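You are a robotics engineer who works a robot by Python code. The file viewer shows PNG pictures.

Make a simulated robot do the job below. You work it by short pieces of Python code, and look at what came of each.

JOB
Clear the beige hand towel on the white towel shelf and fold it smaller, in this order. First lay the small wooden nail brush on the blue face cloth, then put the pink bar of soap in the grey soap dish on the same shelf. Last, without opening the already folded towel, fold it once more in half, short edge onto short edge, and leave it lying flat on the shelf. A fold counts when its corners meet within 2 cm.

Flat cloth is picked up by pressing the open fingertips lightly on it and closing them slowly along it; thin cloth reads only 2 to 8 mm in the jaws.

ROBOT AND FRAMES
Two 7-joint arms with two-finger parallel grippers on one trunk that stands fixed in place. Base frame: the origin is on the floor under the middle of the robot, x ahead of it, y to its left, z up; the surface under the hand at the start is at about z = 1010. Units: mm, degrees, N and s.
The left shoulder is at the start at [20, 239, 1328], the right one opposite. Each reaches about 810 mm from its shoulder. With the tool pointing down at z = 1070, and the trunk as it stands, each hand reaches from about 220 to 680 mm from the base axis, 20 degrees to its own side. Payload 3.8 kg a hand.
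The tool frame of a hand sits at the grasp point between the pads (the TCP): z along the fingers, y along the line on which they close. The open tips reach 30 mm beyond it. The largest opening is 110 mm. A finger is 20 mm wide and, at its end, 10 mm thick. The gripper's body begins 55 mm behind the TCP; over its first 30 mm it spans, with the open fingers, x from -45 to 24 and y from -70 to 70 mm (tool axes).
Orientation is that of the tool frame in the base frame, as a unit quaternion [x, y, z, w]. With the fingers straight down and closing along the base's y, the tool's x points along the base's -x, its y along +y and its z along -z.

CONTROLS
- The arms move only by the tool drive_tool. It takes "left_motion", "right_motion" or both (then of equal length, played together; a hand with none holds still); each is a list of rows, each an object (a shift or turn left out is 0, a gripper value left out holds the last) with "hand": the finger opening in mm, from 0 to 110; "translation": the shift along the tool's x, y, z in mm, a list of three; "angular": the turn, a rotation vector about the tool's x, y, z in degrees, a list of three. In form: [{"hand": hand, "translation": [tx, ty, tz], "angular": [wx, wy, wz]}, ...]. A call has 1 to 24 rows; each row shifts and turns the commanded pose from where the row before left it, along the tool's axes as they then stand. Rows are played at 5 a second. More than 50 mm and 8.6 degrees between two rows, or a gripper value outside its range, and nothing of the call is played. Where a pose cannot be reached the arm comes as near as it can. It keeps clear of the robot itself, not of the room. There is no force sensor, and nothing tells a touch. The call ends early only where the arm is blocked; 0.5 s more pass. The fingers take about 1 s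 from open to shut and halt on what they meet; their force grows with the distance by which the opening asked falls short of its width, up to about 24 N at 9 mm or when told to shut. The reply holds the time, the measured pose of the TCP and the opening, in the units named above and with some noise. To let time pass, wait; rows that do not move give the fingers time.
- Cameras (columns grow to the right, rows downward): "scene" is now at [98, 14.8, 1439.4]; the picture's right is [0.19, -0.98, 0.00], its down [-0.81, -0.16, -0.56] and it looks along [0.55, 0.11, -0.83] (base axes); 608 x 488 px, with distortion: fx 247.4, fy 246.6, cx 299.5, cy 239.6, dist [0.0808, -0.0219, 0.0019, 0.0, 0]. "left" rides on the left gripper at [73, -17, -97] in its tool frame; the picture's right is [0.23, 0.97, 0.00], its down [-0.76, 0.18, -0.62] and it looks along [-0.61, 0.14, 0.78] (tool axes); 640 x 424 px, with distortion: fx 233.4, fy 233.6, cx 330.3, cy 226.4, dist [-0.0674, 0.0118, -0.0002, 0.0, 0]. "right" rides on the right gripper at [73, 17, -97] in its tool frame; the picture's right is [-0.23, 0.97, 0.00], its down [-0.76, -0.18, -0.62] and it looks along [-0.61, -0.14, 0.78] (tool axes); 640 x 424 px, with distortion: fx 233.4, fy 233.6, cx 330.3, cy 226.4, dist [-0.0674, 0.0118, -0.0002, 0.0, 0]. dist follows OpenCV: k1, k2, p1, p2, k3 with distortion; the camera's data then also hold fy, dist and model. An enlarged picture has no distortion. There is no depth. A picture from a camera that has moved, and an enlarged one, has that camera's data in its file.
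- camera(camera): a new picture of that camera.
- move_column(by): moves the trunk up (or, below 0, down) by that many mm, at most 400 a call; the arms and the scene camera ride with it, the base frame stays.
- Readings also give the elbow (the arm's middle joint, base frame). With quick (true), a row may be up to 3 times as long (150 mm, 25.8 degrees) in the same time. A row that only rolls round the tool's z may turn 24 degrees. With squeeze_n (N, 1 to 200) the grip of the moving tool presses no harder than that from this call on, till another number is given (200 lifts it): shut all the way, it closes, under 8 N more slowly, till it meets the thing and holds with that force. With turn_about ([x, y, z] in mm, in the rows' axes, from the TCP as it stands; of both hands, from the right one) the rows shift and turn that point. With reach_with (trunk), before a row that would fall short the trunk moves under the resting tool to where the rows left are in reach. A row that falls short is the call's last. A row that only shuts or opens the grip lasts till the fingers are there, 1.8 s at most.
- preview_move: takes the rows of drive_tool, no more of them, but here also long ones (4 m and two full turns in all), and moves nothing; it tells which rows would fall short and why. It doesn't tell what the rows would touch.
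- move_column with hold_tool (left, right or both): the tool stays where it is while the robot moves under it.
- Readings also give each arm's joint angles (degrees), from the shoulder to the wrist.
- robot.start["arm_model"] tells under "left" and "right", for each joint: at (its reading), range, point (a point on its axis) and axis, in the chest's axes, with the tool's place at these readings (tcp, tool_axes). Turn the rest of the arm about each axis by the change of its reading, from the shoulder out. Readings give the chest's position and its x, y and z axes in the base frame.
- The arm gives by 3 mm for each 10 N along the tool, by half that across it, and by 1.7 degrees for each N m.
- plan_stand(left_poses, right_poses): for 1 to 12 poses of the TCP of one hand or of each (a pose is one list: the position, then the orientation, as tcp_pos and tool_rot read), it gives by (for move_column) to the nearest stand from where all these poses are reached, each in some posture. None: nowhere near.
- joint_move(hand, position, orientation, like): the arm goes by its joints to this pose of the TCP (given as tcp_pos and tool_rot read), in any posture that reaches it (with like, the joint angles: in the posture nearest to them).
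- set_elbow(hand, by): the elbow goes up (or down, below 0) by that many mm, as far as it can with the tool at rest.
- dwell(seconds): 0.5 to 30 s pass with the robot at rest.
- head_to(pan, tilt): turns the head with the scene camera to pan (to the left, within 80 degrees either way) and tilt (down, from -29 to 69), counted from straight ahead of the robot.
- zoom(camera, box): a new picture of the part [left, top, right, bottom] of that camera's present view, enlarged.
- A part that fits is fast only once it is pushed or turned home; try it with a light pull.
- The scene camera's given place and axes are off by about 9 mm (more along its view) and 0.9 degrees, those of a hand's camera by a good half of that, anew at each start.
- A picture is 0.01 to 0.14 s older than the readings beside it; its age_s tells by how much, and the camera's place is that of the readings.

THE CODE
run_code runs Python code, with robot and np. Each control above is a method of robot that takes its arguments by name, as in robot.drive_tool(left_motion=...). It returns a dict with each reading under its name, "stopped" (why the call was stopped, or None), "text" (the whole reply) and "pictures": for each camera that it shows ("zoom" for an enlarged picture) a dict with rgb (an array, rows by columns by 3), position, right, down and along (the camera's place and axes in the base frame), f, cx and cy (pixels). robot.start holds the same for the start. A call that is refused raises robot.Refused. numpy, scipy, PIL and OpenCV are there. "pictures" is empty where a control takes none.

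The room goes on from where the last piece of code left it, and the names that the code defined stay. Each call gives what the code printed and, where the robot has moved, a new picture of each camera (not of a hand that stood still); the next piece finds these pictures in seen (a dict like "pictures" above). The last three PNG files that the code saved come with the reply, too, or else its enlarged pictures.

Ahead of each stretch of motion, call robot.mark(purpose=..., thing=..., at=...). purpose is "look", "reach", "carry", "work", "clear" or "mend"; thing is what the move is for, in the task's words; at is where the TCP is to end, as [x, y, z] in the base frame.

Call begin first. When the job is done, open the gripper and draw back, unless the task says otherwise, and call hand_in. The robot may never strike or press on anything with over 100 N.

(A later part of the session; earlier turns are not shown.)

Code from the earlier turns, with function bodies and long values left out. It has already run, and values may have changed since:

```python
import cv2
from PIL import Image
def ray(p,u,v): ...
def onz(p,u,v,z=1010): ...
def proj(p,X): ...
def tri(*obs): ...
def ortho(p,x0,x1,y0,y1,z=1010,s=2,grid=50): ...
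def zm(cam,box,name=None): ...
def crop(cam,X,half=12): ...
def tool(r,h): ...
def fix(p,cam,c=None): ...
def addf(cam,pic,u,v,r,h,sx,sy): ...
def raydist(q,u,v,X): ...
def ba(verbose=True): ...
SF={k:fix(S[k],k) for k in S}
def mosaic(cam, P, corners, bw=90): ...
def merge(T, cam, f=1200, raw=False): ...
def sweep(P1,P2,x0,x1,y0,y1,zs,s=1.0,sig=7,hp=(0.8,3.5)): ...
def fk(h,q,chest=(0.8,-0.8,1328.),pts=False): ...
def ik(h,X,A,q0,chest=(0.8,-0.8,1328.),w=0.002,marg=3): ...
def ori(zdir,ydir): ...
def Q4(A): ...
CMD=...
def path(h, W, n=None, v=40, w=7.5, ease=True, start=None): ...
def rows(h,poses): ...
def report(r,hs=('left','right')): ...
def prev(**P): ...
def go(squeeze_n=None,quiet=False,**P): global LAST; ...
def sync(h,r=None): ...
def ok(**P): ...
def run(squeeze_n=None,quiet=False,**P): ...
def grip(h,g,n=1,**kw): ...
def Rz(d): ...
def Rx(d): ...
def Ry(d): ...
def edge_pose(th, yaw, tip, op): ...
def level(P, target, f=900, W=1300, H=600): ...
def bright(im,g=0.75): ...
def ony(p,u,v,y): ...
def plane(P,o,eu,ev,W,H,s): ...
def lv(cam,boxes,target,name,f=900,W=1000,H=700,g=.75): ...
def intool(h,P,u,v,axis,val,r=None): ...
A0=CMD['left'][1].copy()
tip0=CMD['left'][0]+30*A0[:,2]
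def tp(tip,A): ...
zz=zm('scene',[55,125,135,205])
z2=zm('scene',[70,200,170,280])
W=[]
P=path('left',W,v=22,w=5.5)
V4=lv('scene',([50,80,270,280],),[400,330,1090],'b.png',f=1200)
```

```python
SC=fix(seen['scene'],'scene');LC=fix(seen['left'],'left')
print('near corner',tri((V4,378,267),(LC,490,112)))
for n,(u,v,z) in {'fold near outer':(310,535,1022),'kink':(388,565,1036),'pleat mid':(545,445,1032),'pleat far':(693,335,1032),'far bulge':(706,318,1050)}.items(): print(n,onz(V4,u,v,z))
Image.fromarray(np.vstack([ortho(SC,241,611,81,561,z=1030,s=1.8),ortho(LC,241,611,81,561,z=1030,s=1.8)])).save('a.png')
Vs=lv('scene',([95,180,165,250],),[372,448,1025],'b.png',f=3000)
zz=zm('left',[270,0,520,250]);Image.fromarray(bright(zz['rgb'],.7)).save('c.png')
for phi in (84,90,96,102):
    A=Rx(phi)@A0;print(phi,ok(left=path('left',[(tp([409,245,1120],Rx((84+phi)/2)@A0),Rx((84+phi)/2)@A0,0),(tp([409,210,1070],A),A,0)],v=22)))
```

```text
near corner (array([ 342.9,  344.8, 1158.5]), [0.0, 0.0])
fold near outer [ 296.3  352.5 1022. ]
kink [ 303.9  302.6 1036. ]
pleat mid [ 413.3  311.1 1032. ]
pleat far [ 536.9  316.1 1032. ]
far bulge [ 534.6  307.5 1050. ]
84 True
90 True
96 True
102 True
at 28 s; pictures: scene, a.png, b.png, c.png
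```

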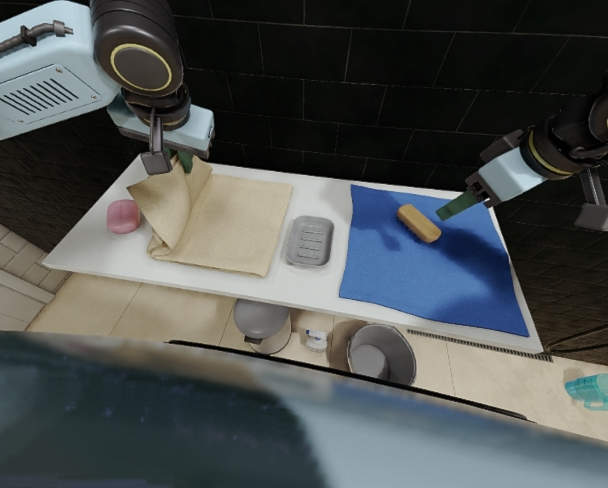

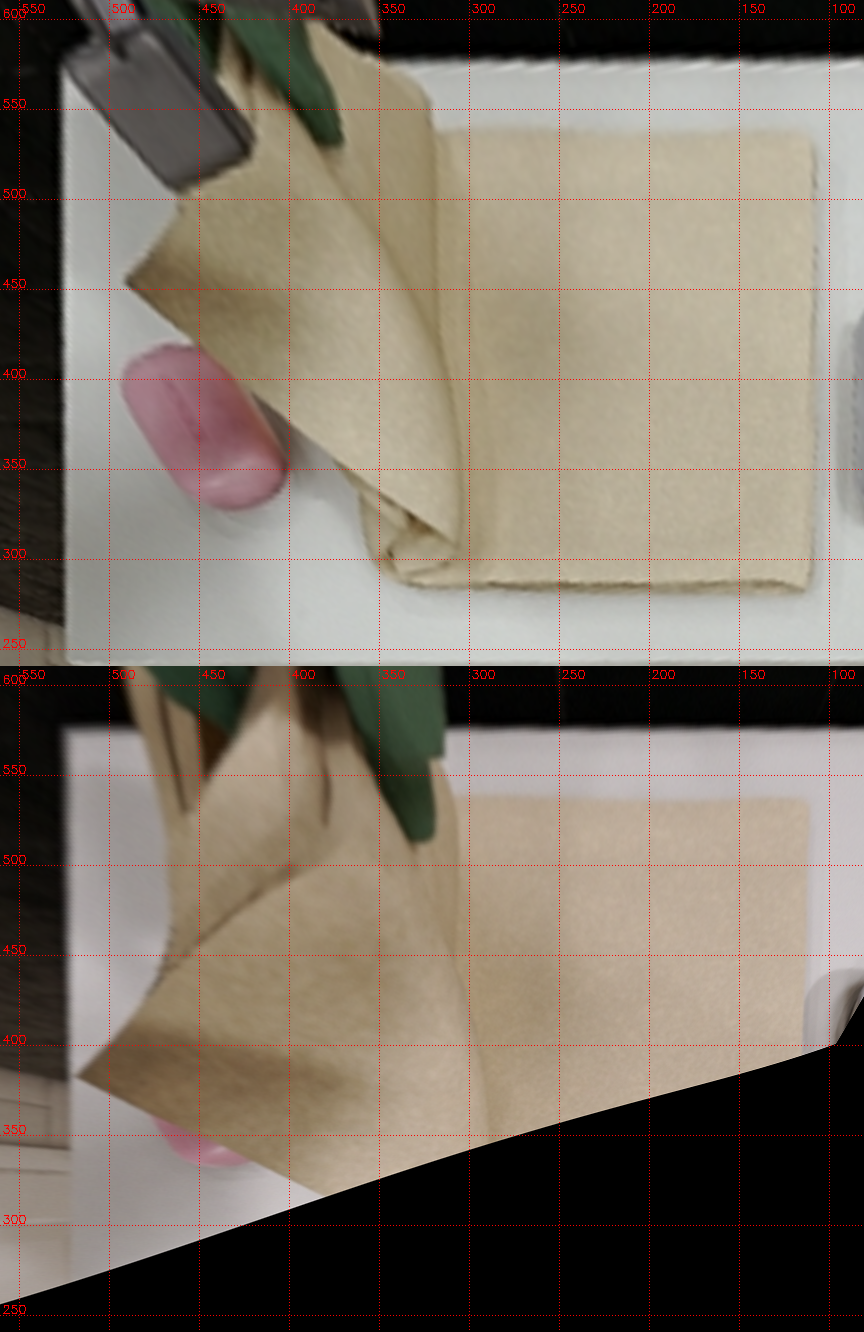

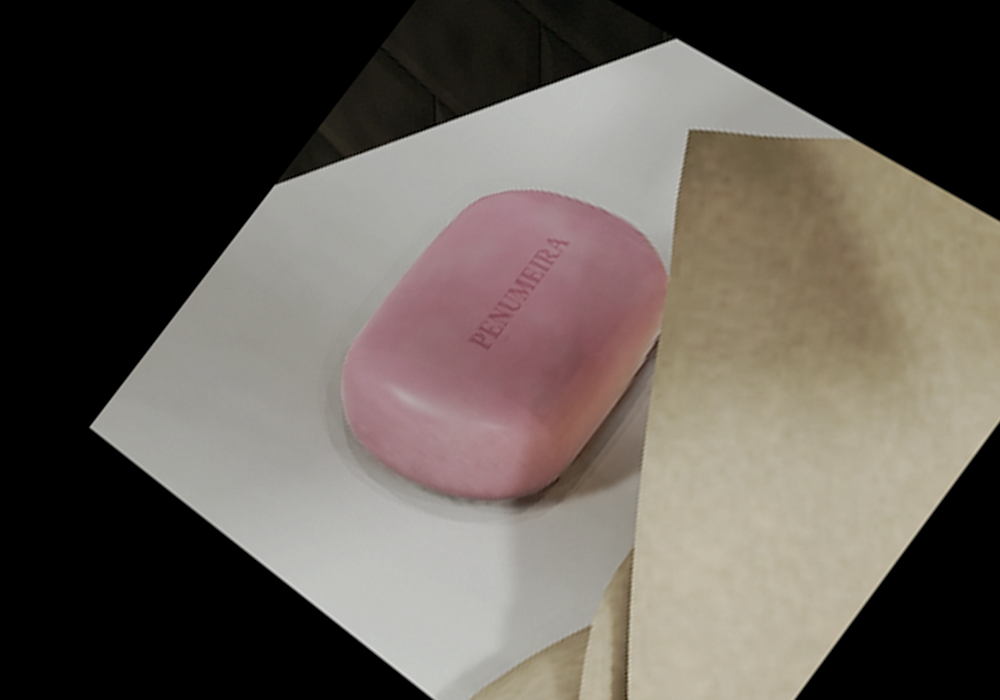

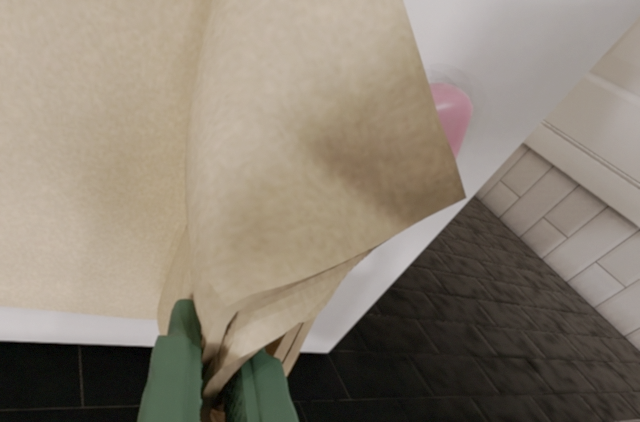

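```python
W=[]
for y,z,phi in ((248,1124,93),(220,1085,102)):
    A=Rx(phi)@A0;W.append((tp([409,y,z],A),A,0))
P=path('left',W,v=16,w=5.5);print(len(P))
robot.mark(purpose='work',thing='turn back the end of the beige hand towel to uncover the pink bar of soap',at=W[-1][0].tolist())
r=run(left=P)
V4=lv('scene',([90,120,300,290],),[400,270,1050],'b.png',f=1200)
```

```text
9
left tcp [ 404.6  201.5 1110.4] err [ 3.2 -1.1  2.2] rot err 0.3 grip 10.4 q [91.3, 31.1, -104.2, 117.9, 66.8, -112.5, 87.2] elbow [310.0, 377.3, 1320.7]
t 29.8 stopped None chest [0.1, 0.1, 1324.3]
at 30 s; pictures: scene, left, b.png
```

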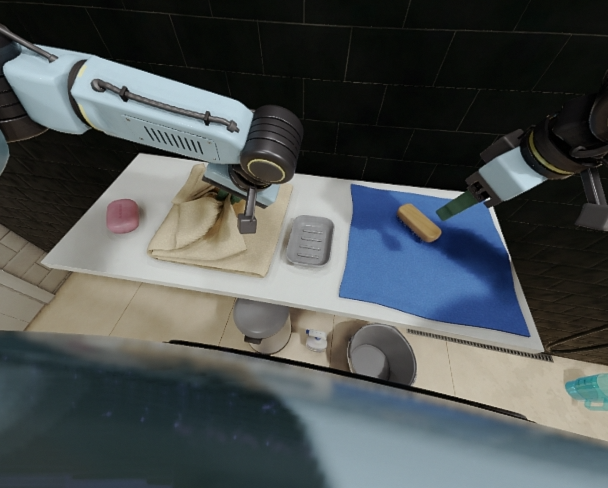

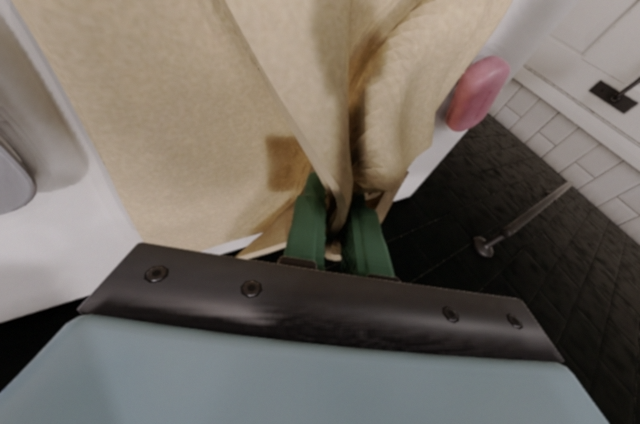

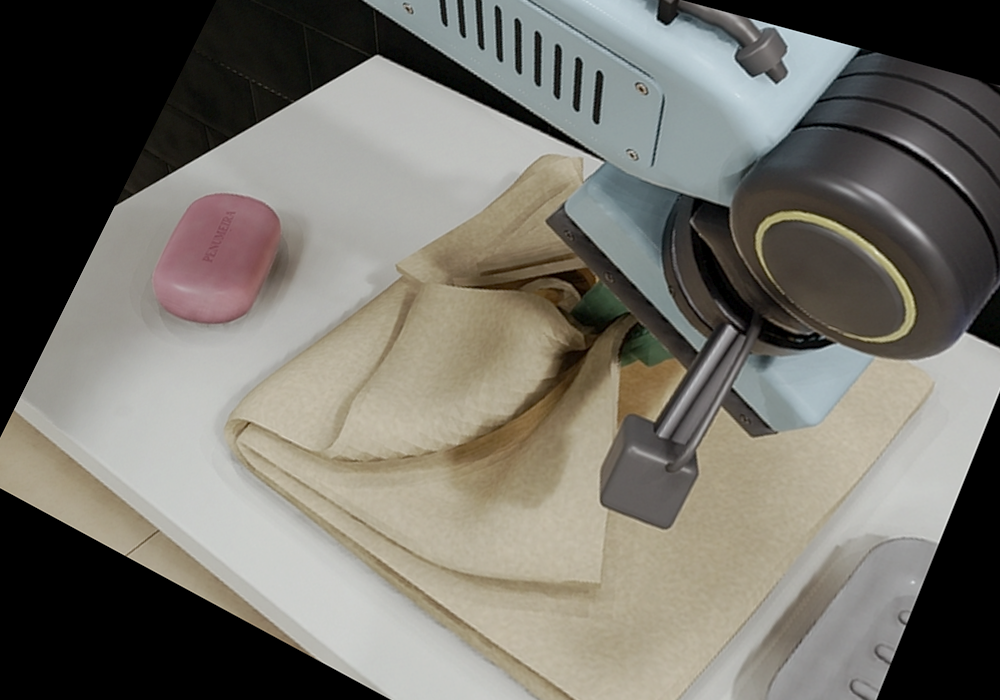

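```python
V5=lv('scene',([140,155,220,219],[180,155,260,219],[140,205,220,269],[180,205,260,269]),[400,280,1050],'a.png',f=2100,W=1300,H=1000,g=.9)
M=merge([zm('left',b) for b in ([220,130,380,240],[330,130,490,240],[220,40,380,150],[330,40,490,150],[220,0,380,100],[360,0,520,100],[220,180,420,280])],'left',f=800)
Image.fromarray(bright(M['rgb'],.7)).save('b.png');ML=M
Image.fromarray(robot.camera(camera='right')['pictures']['right']['rgb']).save('c.png')
```

```text
at 31 s; pictures: a.png, b.png, c.png
```

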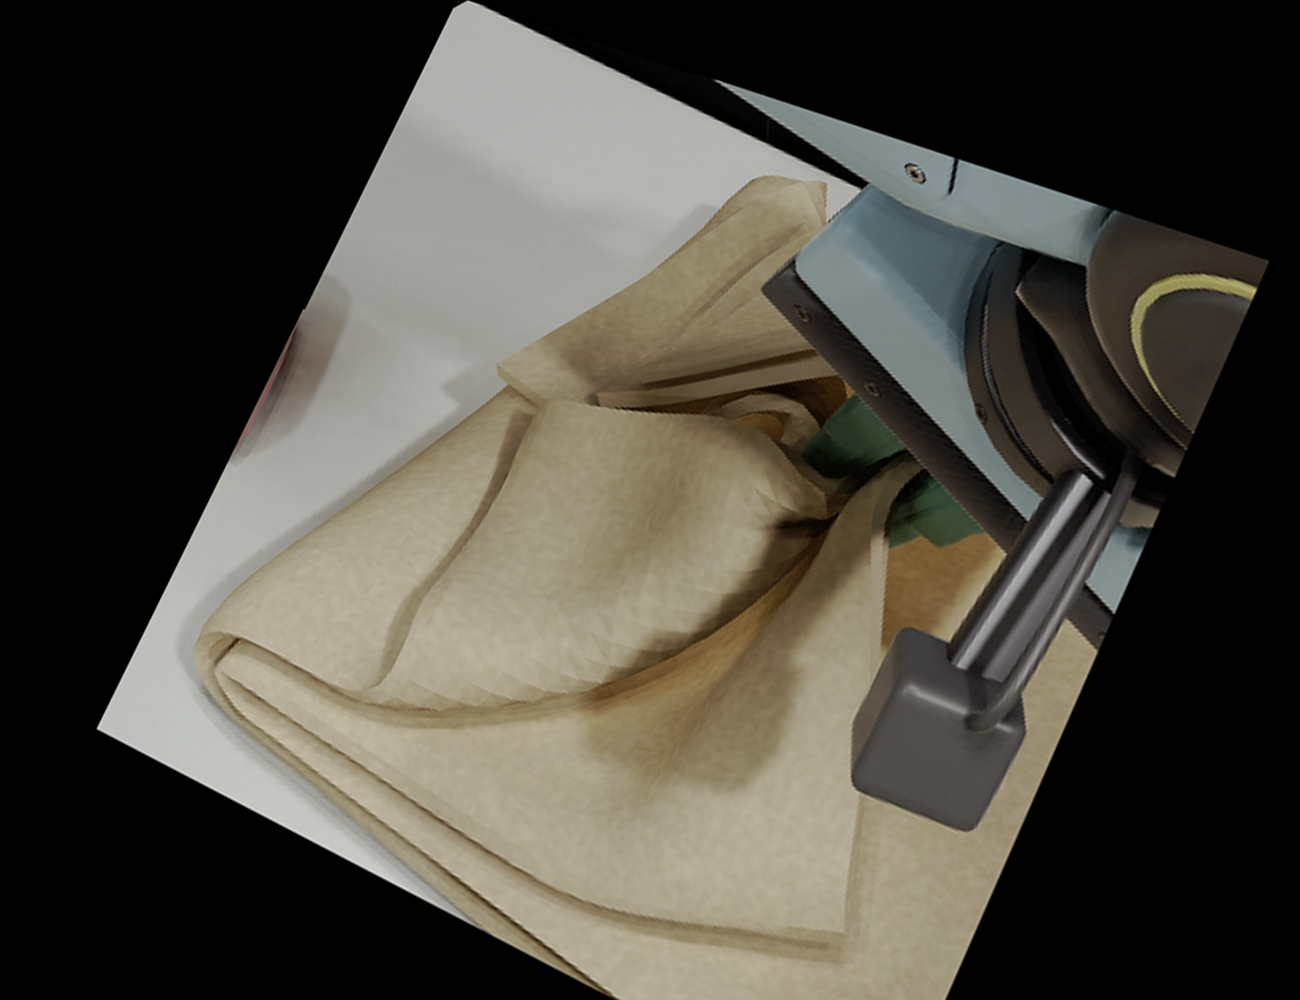

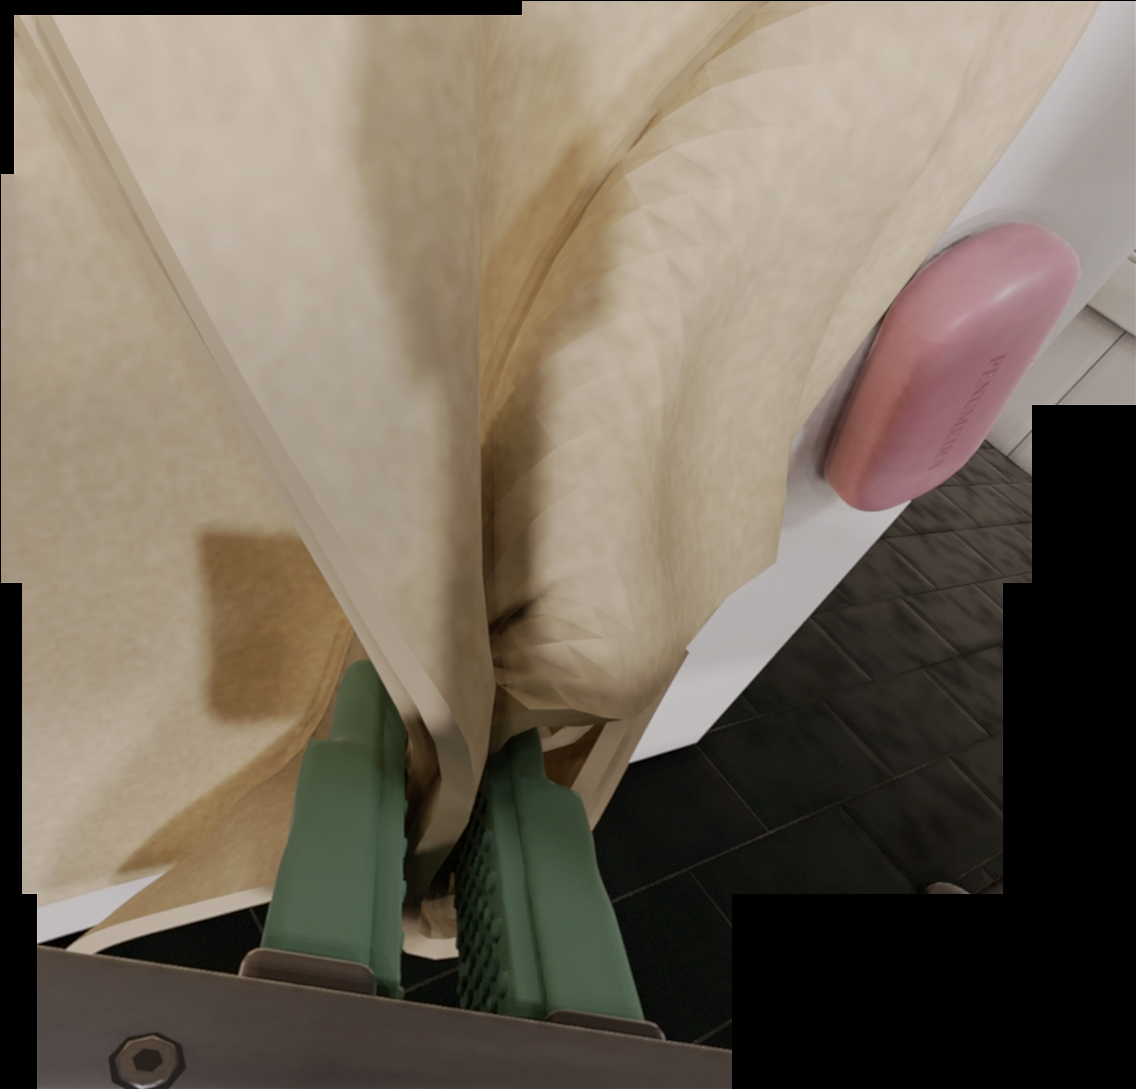

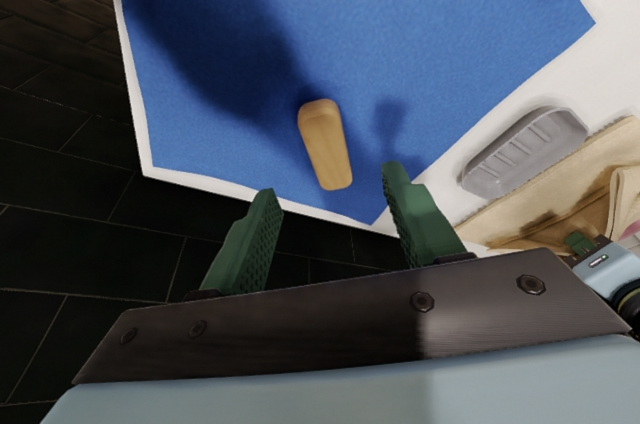

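```python
A1=CMD['left'][1]
P=path('left',[(tp([407,222,1054],A1),A1,0)],n=4)
pl=P[-1][0]
P+=[[pl,A1,14],[pl,A1,28]]
A2=Rx(96)@A0
P+=path('left',[(pl+[-3,-22,6],A1,32),(pl+[-8,-45,45],A2,32)],start=P[-1],v=16)
print(len(P))
robot.mark(purpose='clear',thing='turned-back end of the beige hand towel',at=P[-1][0].tolist())
r=run(left=P)
V5=lv('scene',([140,155,220,219],[180,155,260,219],[140,205,220,269],[180,205,260,269]),[400,280,1050],'a.png',f=2100,W=1300,H=1000,g=.9)
```

```text
13
left tcp [ 390.2  158.9 1122. ] err [-1.2 -0.7 -0.2] rot err 0.3 grip 31.9 q [102.1, 24.2, -111.4, 118.3, 78.2, -101.2, 95.1] elbow [320.6, 345.6, 1381.7]
t 33.8 stopped None chest [-0.6, 0.5, 1326.4]
at 34 s; pictures: scene, left, a.png
```

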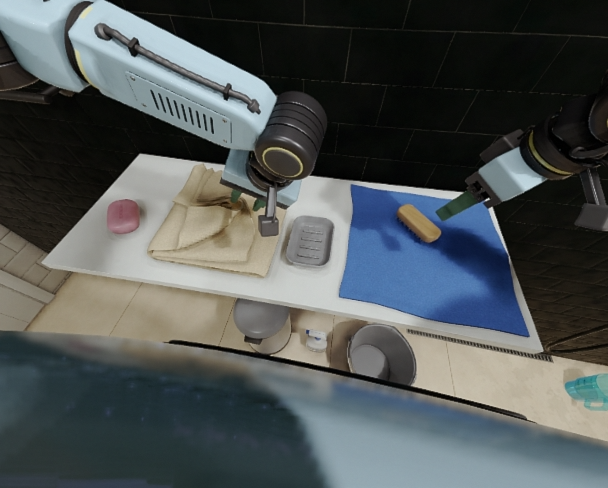

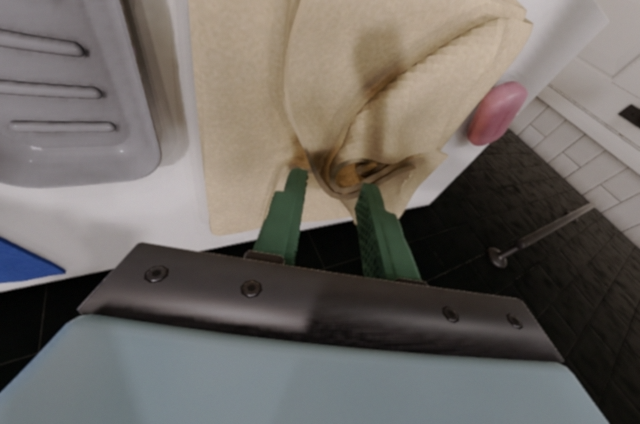

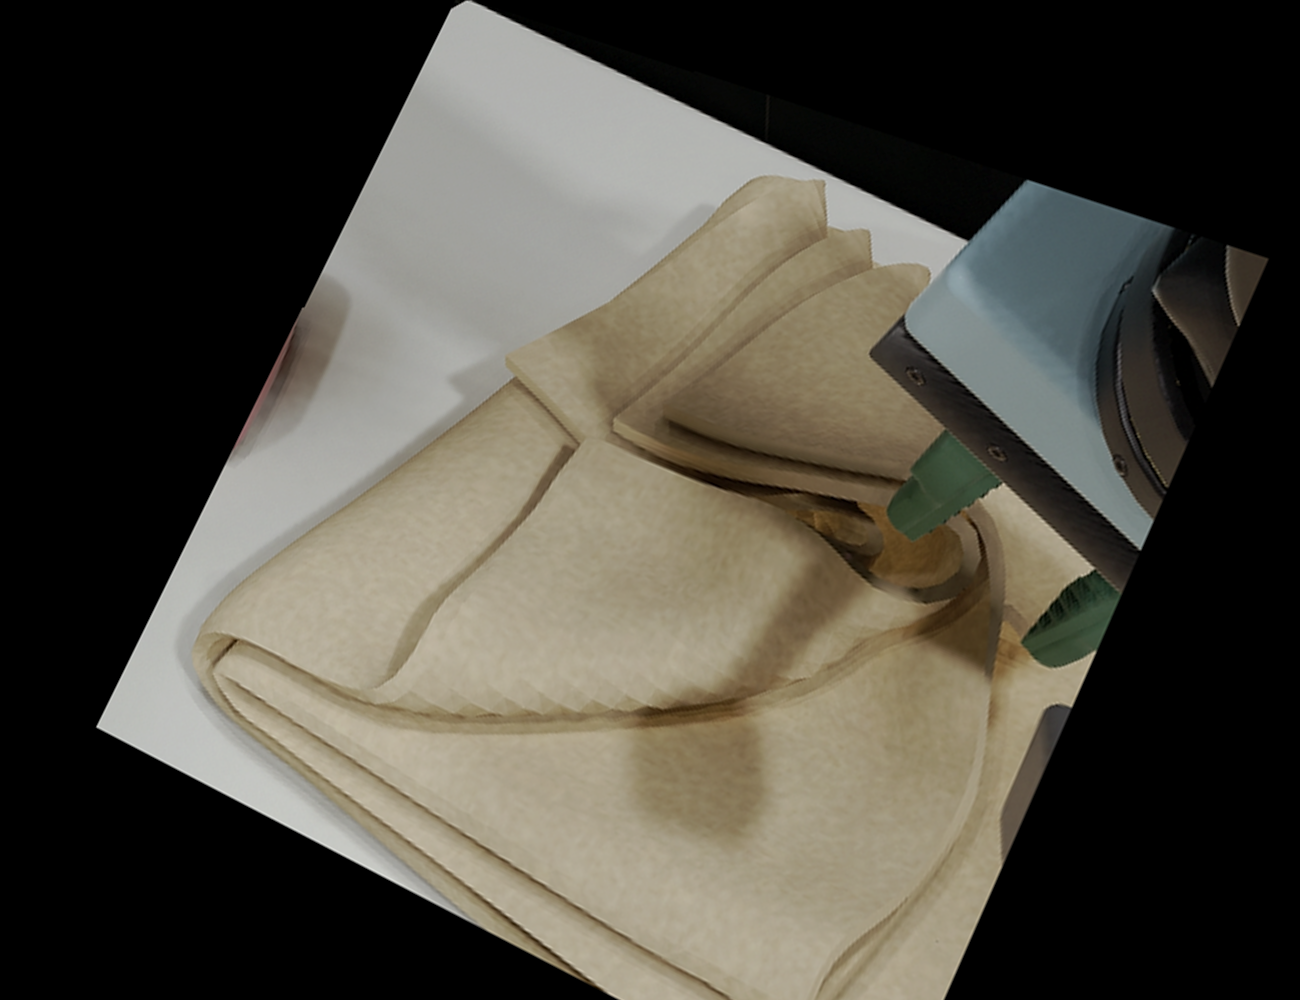

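```python
Ds=merge([zm('scene',[270,205,360,277])],'scene',f=1500)
Dl=merge([zm('left',b) for b in ([0,0,180,120],[0,80,180,200])],'left',f=700)
Ss=merge([zm('scene',[90,185,165,245])],'scene',f=1500)
Sl=merge([zm('left',[450,70,560,155])],'left',f=900)
Image.fromarray(np.vstack([np.hstack([ortho(P,311,471,-19,101,z=z,s=3,grid=20) for P in (Ds,Dl,SF['right'])]) for z in (1017,1032)])).save('a.png')
Image.fromarray(np.vstack([np.hstack([ortho(P,301,441,381,521,z=z,s=3,grid=20) for P in (Ss,Sl)]) for z in (1026,1040)])).save('b.png')
```

```text
at 34 s; pictures: a.png, b.png
```

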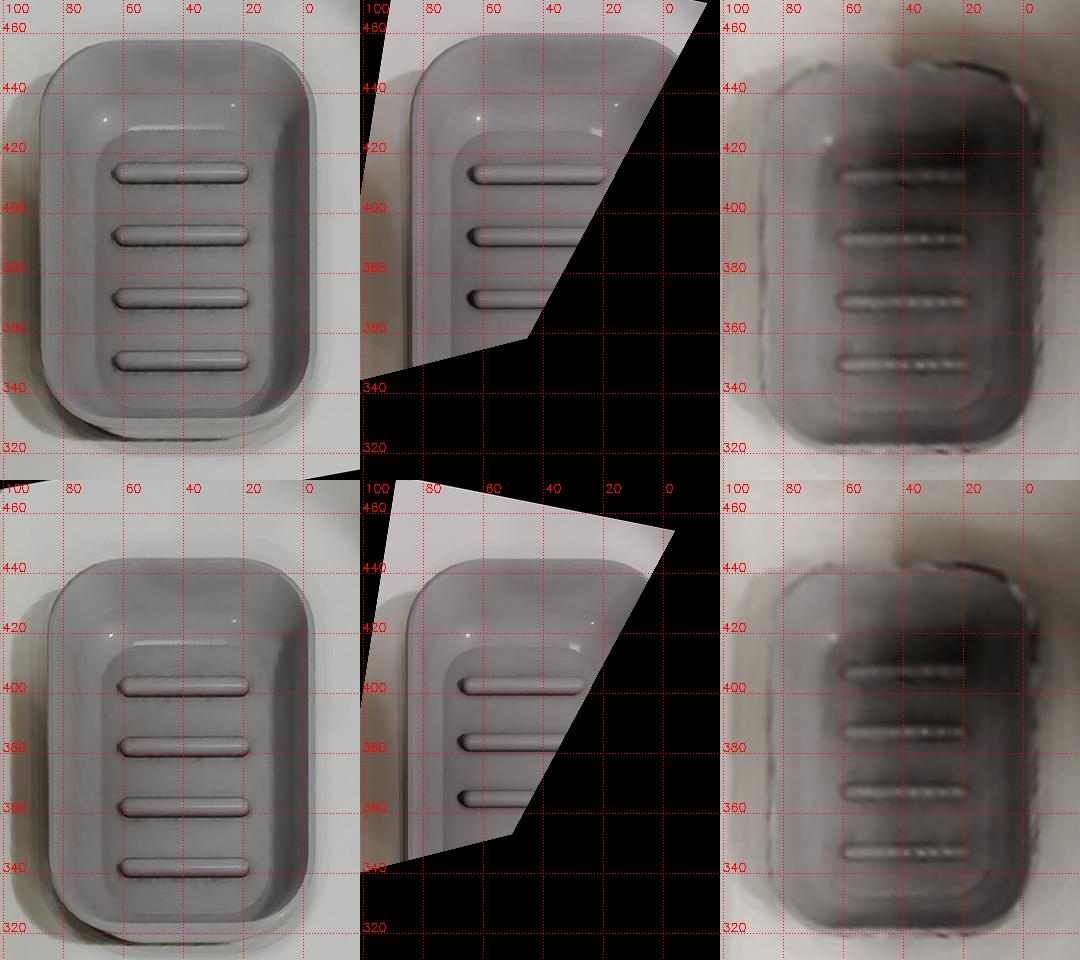

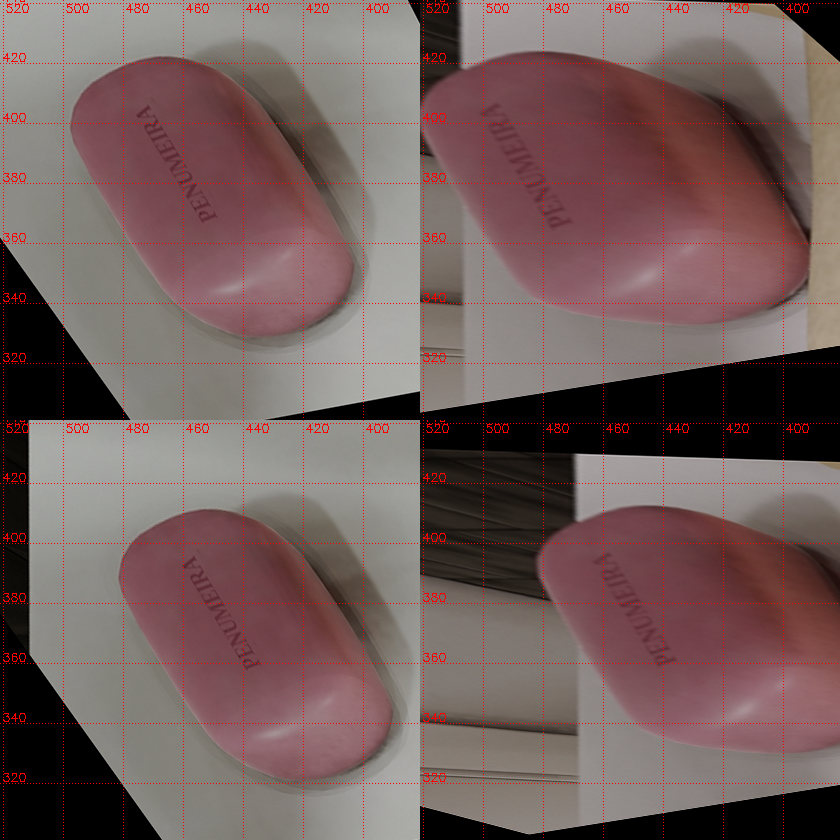

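```python
AD=ori([0,0,-1],[0,1,0])
A_s=Rz(30)@AD;G_s=np.array([375.5,449,1052.])
P=path('left',[(np.array([385,260,1150.]),Rz(10)@Rx(12)@AD,55),(np.array([377,410,1135.]),Rz(27)@AD,78),(G_s+[0,0,48],A_s,80)],v=38)
print(len(P))
robot.mark(purpose='reach',thing='pink bar of soap',at=G_s.tolist())
r=run(left=P)
LC=fix(robot.camera(camera='left')['pictures']['left'],'left')
Image.fromarray(np.hstack([ortho(LC,301,441,381,521,z=z,s=3,grid=20) for z in (1030,1039)])).save('b.png')
V6=lv('scene',([140,155,220,219],[200,155,300,235],[140,205,220,269],[190,205,290,285]),[400,260,1040],'a.png',f=1900,W=1300,H=1000,g=.9)
```

```text
12
left tcp [ 376.8  447.8 1100.9] err [ 1.3 -1.2  0.9] rot err 0.4 grip 80.2 q [99.1, 80.7, -107.0, 107.2, 89.3, -82.0, 56.3] elbow [100.5, 552.2, 1333.0]
t 36.8 stopped None chest [-0.0, 0.5, 1327.6]
at 37 s; pictures: scene, left, b.png, a.png
```

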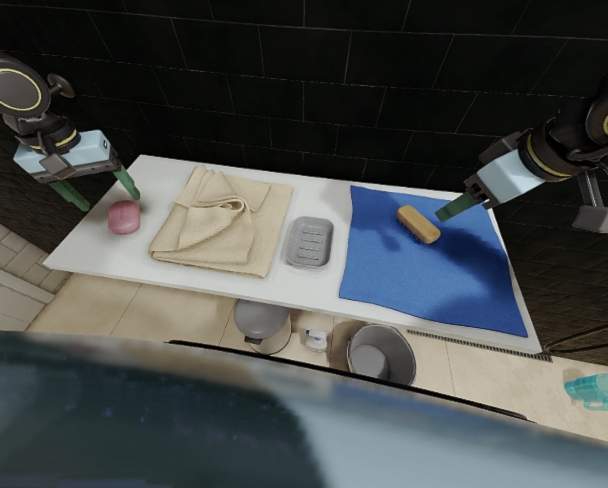

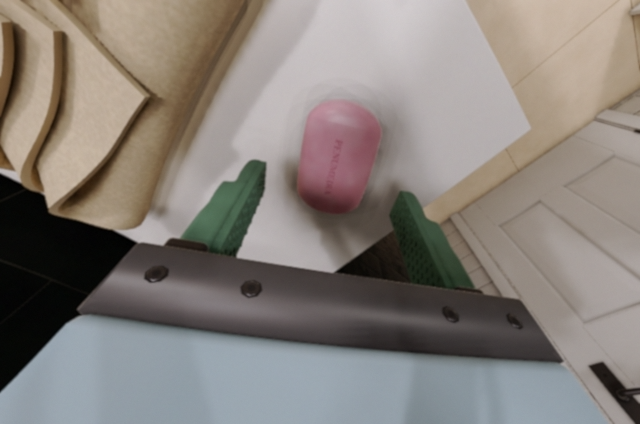

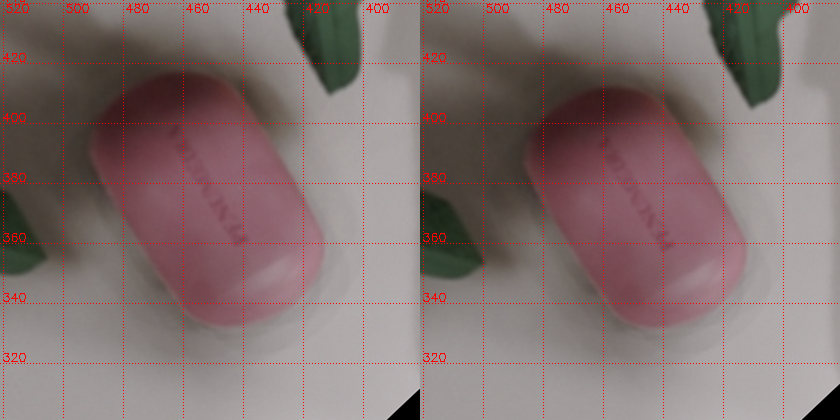

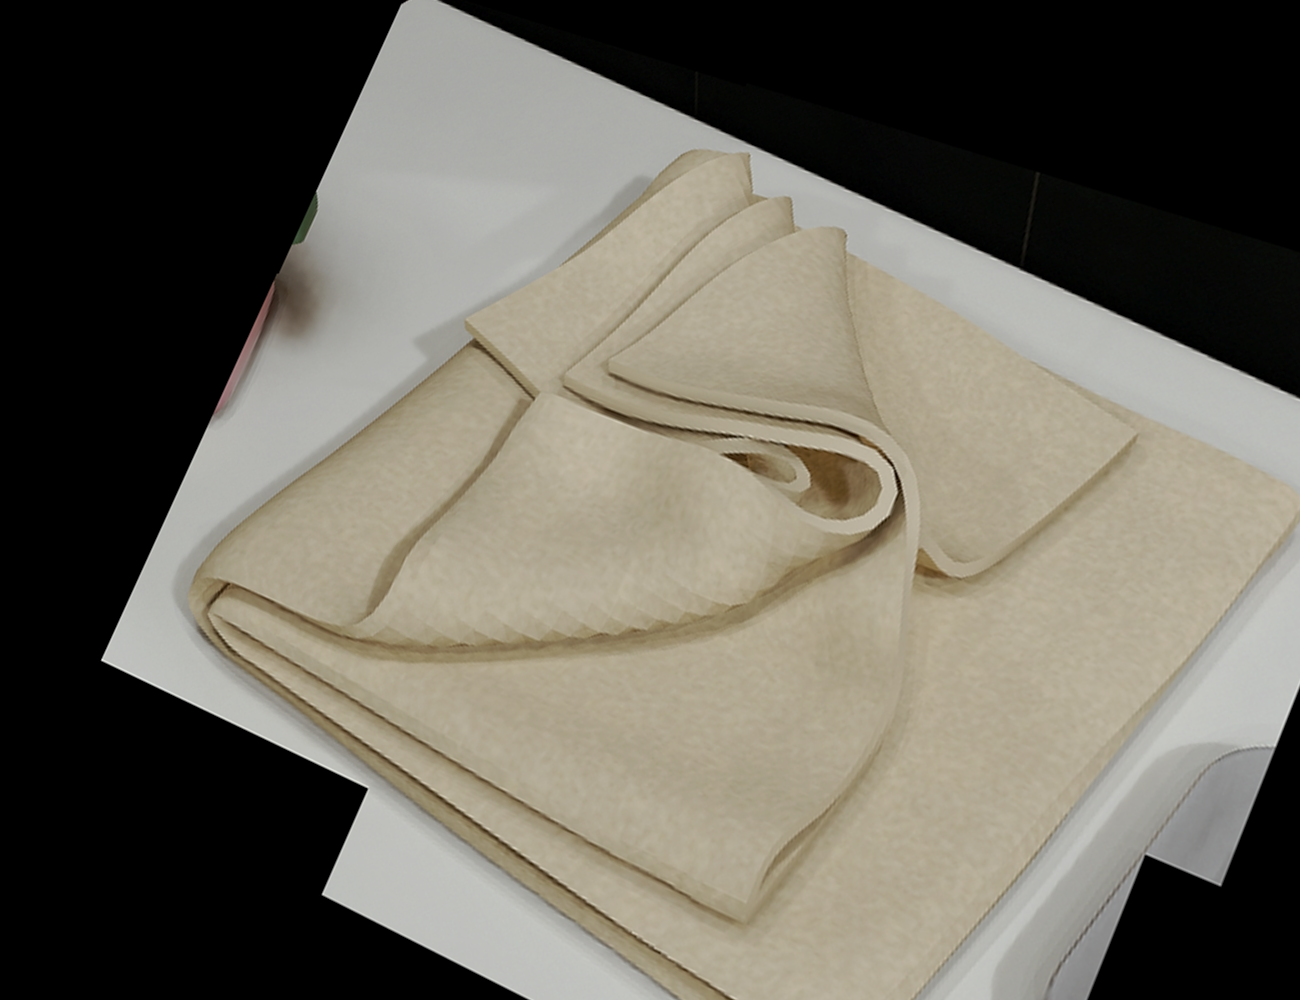

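```python
T6=[zm('left',b) for b in ([0,0,160,110],[0,100,160,210],[110,0,270,110],[30,150,190,260])];L6=merge(T6,'left',f=700)
G_s=np.array([374,452,1050.5]);A_s=Rz(31)@AD
r=run(left=path('left',[(G_s,A_s,76)],n=4))
r=grip('left',0,squeeze_n=14)
Image.fromarray(bright(L6['rgb'],.7)).save('a.png')
```

```text
left tcp [ 373.6  452.  1051.4] err [-0.4  0.   0.9] rot err 0.3 grip 76.7 q [93.1, 79.8, -109.2, 105.3, 86.4, -74.4, 56.6] elbow [104.6, 552.3, 1321.8]
t 38.1 stopped None chest [-0.1, 0.6, 1327.6]
left tcp [ 373.7  452.1 1051.2] err [-0.3  0.1  0.7] rot err 0.3 grip 54.3 q [93.0, 79.8, -109.1, 105.3, 86.3, -74.4, 57.1] elbow [104.6, 552.3, 1321.8]
t 39.5 stopped None chest [-0.1, 0.6, 1327.5]
at 40 s; pictures: scene, left, a.png
```

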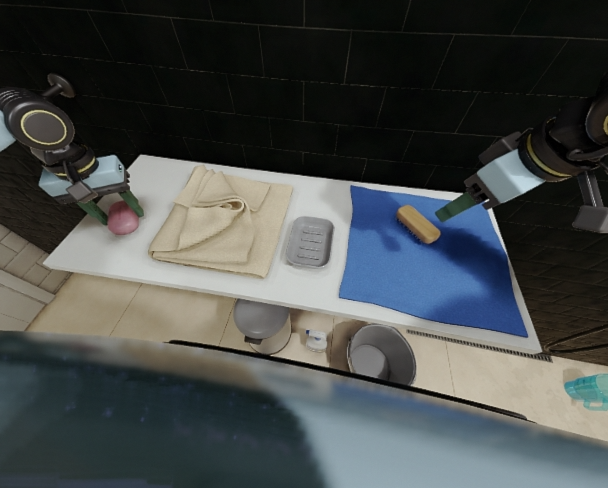

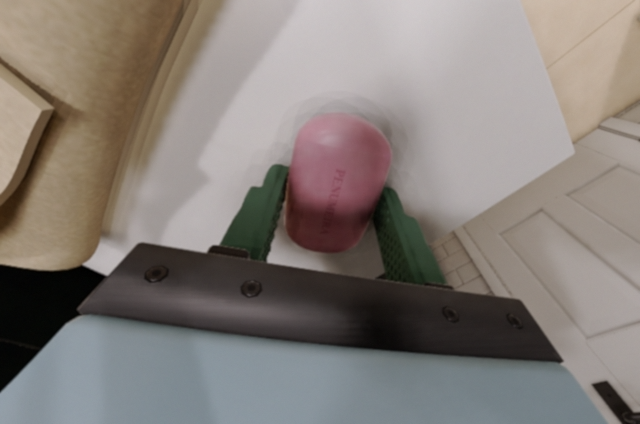

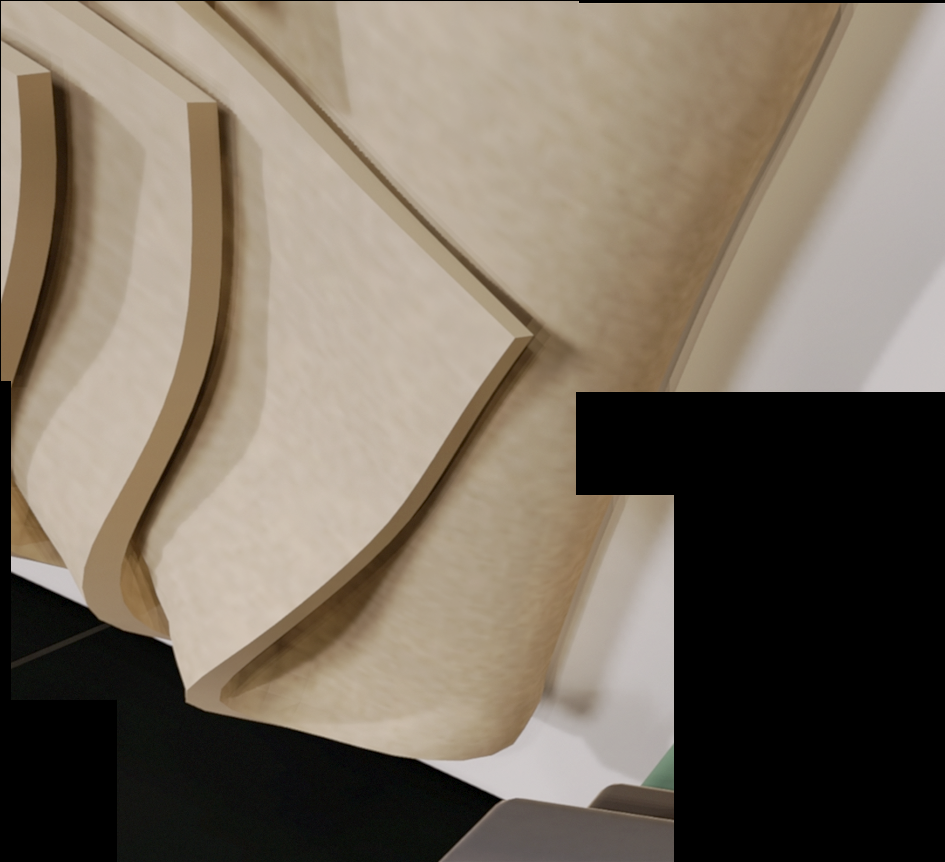

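```python
Td=np.array([381,41,1060.5])
P=path('left',[(G_s+[0,-8,55],Rz(29)@AD,None),(np.array([378,340,1148.]),Rz(20)@AD,None),(np.array([381,150,1148.]),Rz(4)@AD,None),(Td+[0,6,50],AD,None),(Td+[0,0,28],AD,None)],v=38)
print(len(P))
robot.mark(purpose='carry',thing='pink bar of soap',at=Td.tolist())
r=run(left=P)
LC=fix(robot.camera(camera='left')['pictures']['left'],'left')
Image.fromarray(np.hstack([ortho(LC,311,471,-19,101,z=z,s=3,grid=20) for z in (1033,1055)])).save('b.png')
```

```text
17
left tcp [ 381.3   42.3 1088.5] err [0.3 1.3 0. ] rot err 0.2 grip 54.2 q [94.7, 21.2, -104.0, 107.6, 90.5, -77.0, 85.8] elbow [331.4, 327.4, 1346.5]
t 43.3 stopped None chest [0.1, -0.8, 1328.1]
at 43 s; pictures: scene, left, b.png
```

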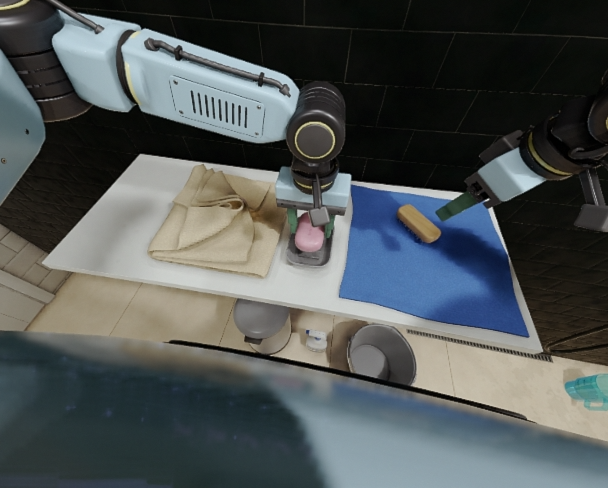

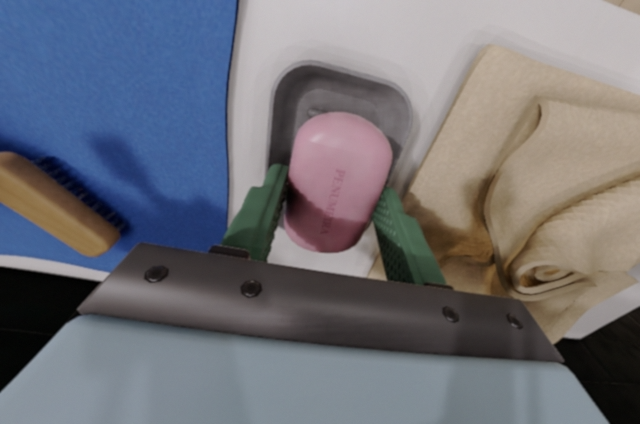

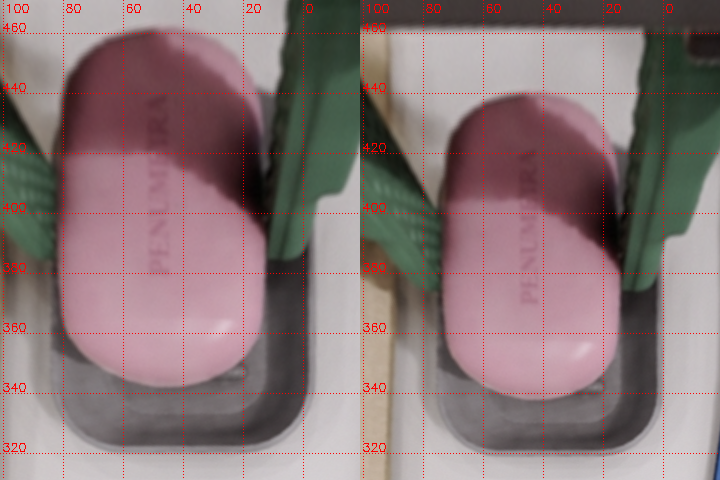

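```python
T7=[zm('left',b) for b in ([470,200,640,320],[450,90,640,220],[430,20,600,140])];L7=merge(T7,'left',f=700)
Td=np.array([381,40,1060.])
r=run(left=path('left',[(Td,AD,None)],n=4))
robot.mark(purpose='clear',thing='pink bar of soap',at=[381,45,1135])
r=grip('left',62,quiet=True)
r=run(left=path('left',[(Td+[0,0,30],AD,62),(Td+[0,10,75],AD,62)]))
Image.fromarray(bright(L7['rgb'],.7)).save('a.png')
zz=zm('scene',[270,205,360,277]);Image.fromarray(zz['rgb']).save('b.png')
```

```text
left tcp [ 382.    40.1 1060. ] err [1.  0.1 0. ] rot err 0.2 grip 54.0 q [91.8, 20.4, -105.7, 106.5, 87.3, -75.1, 86.2] elbow [332.8, 322.2, 1327.1]
t 44.4 stopped None chest [0.0, -0.8, 1328.1]
left tcp [ 377.8   50.3 1134.6] err [-3.2  0.3 -0.4] rot err 0.2 grip 59.8 q [98.8, 23.5, -100.6, 110.0, 95.2, -80.7, 85.4] elbow [325.7, 340.4, 1369.8]
t 46.2 stopped None chest [0.1, 0.3, 1329.3]
at 46 s; pictures: scene, left, a.png, b.png
```

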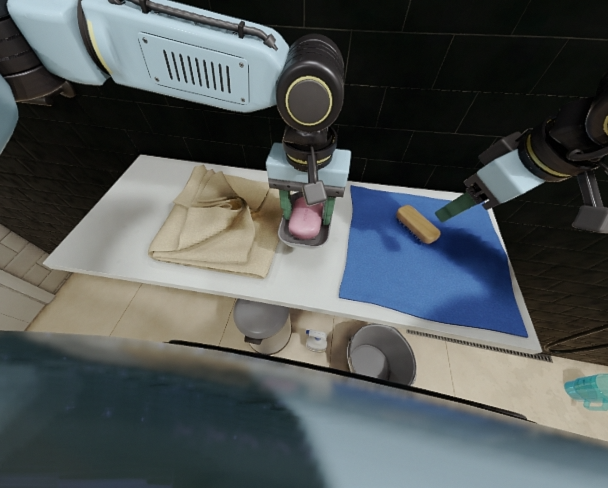

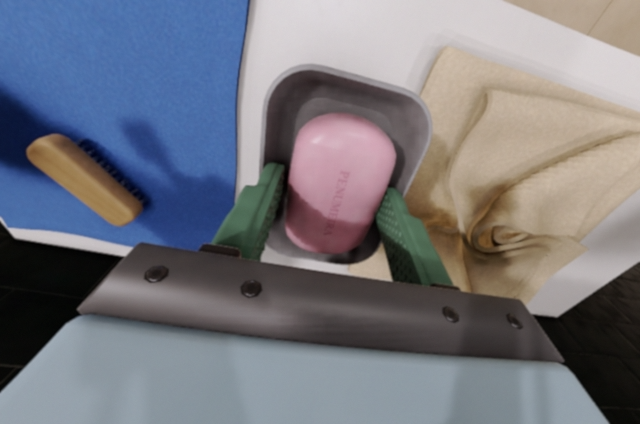

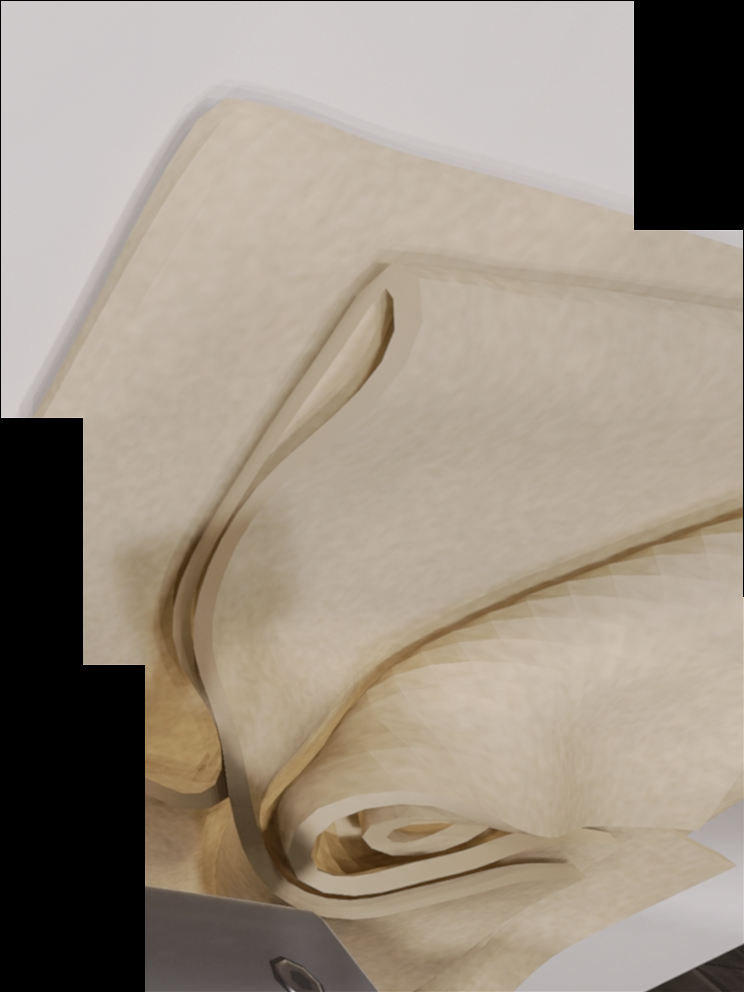

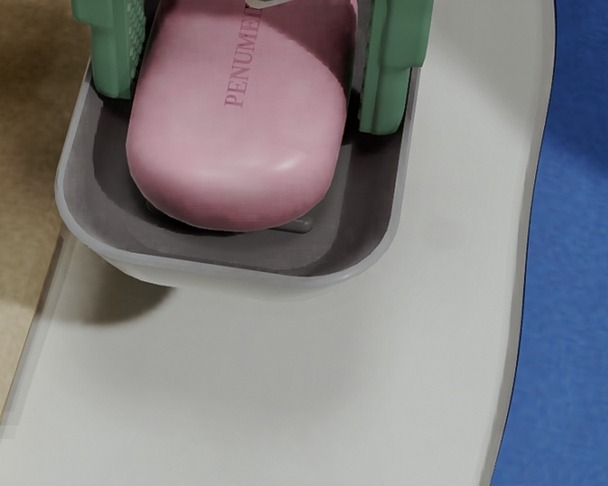

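```python
robot.mark(purpose='mend',thing='grey soap dish, lifted by mistake',at=[382,40,1061])
r=go(left=path('left',[(Td+[1,1,30],AD,62),(Td+[1,0,8],AD,62)],n=6)+path('left',[(Td+[1,0,1.5],AD,62)],n=2,start=[Td+[1,0,8],AD,62.]))
zz=zm('scene',[270,205,360,277]);Image.fromarray(zz['rgb']).save('b.png')
Dn=fix(zz,'scene');LC=fix(robot.camera(camera='left')['pictures']['left'],'left')
Image.fromarray(np.hstack([ortho(P,311,471,-19,101,z=1033,s=3,grid=20) for P in (Ds,Dn,LC)])).save('a.png')
```

```text
left tcp [ 380.5   40.9 1061.4] err [-1.5  0.9 -0.1] rot err 0.1 grip 59.8 q [93.6, 20.3, -106.4, 106.6, 88.9, -74.6, 86.0] elbow [329.7, 323.0, 1330.6]
t 48.2 stopped None chest [-0.4, 0.2, 1320.4]
at 48 s; pictures: scene, left, b.png, a.png
```

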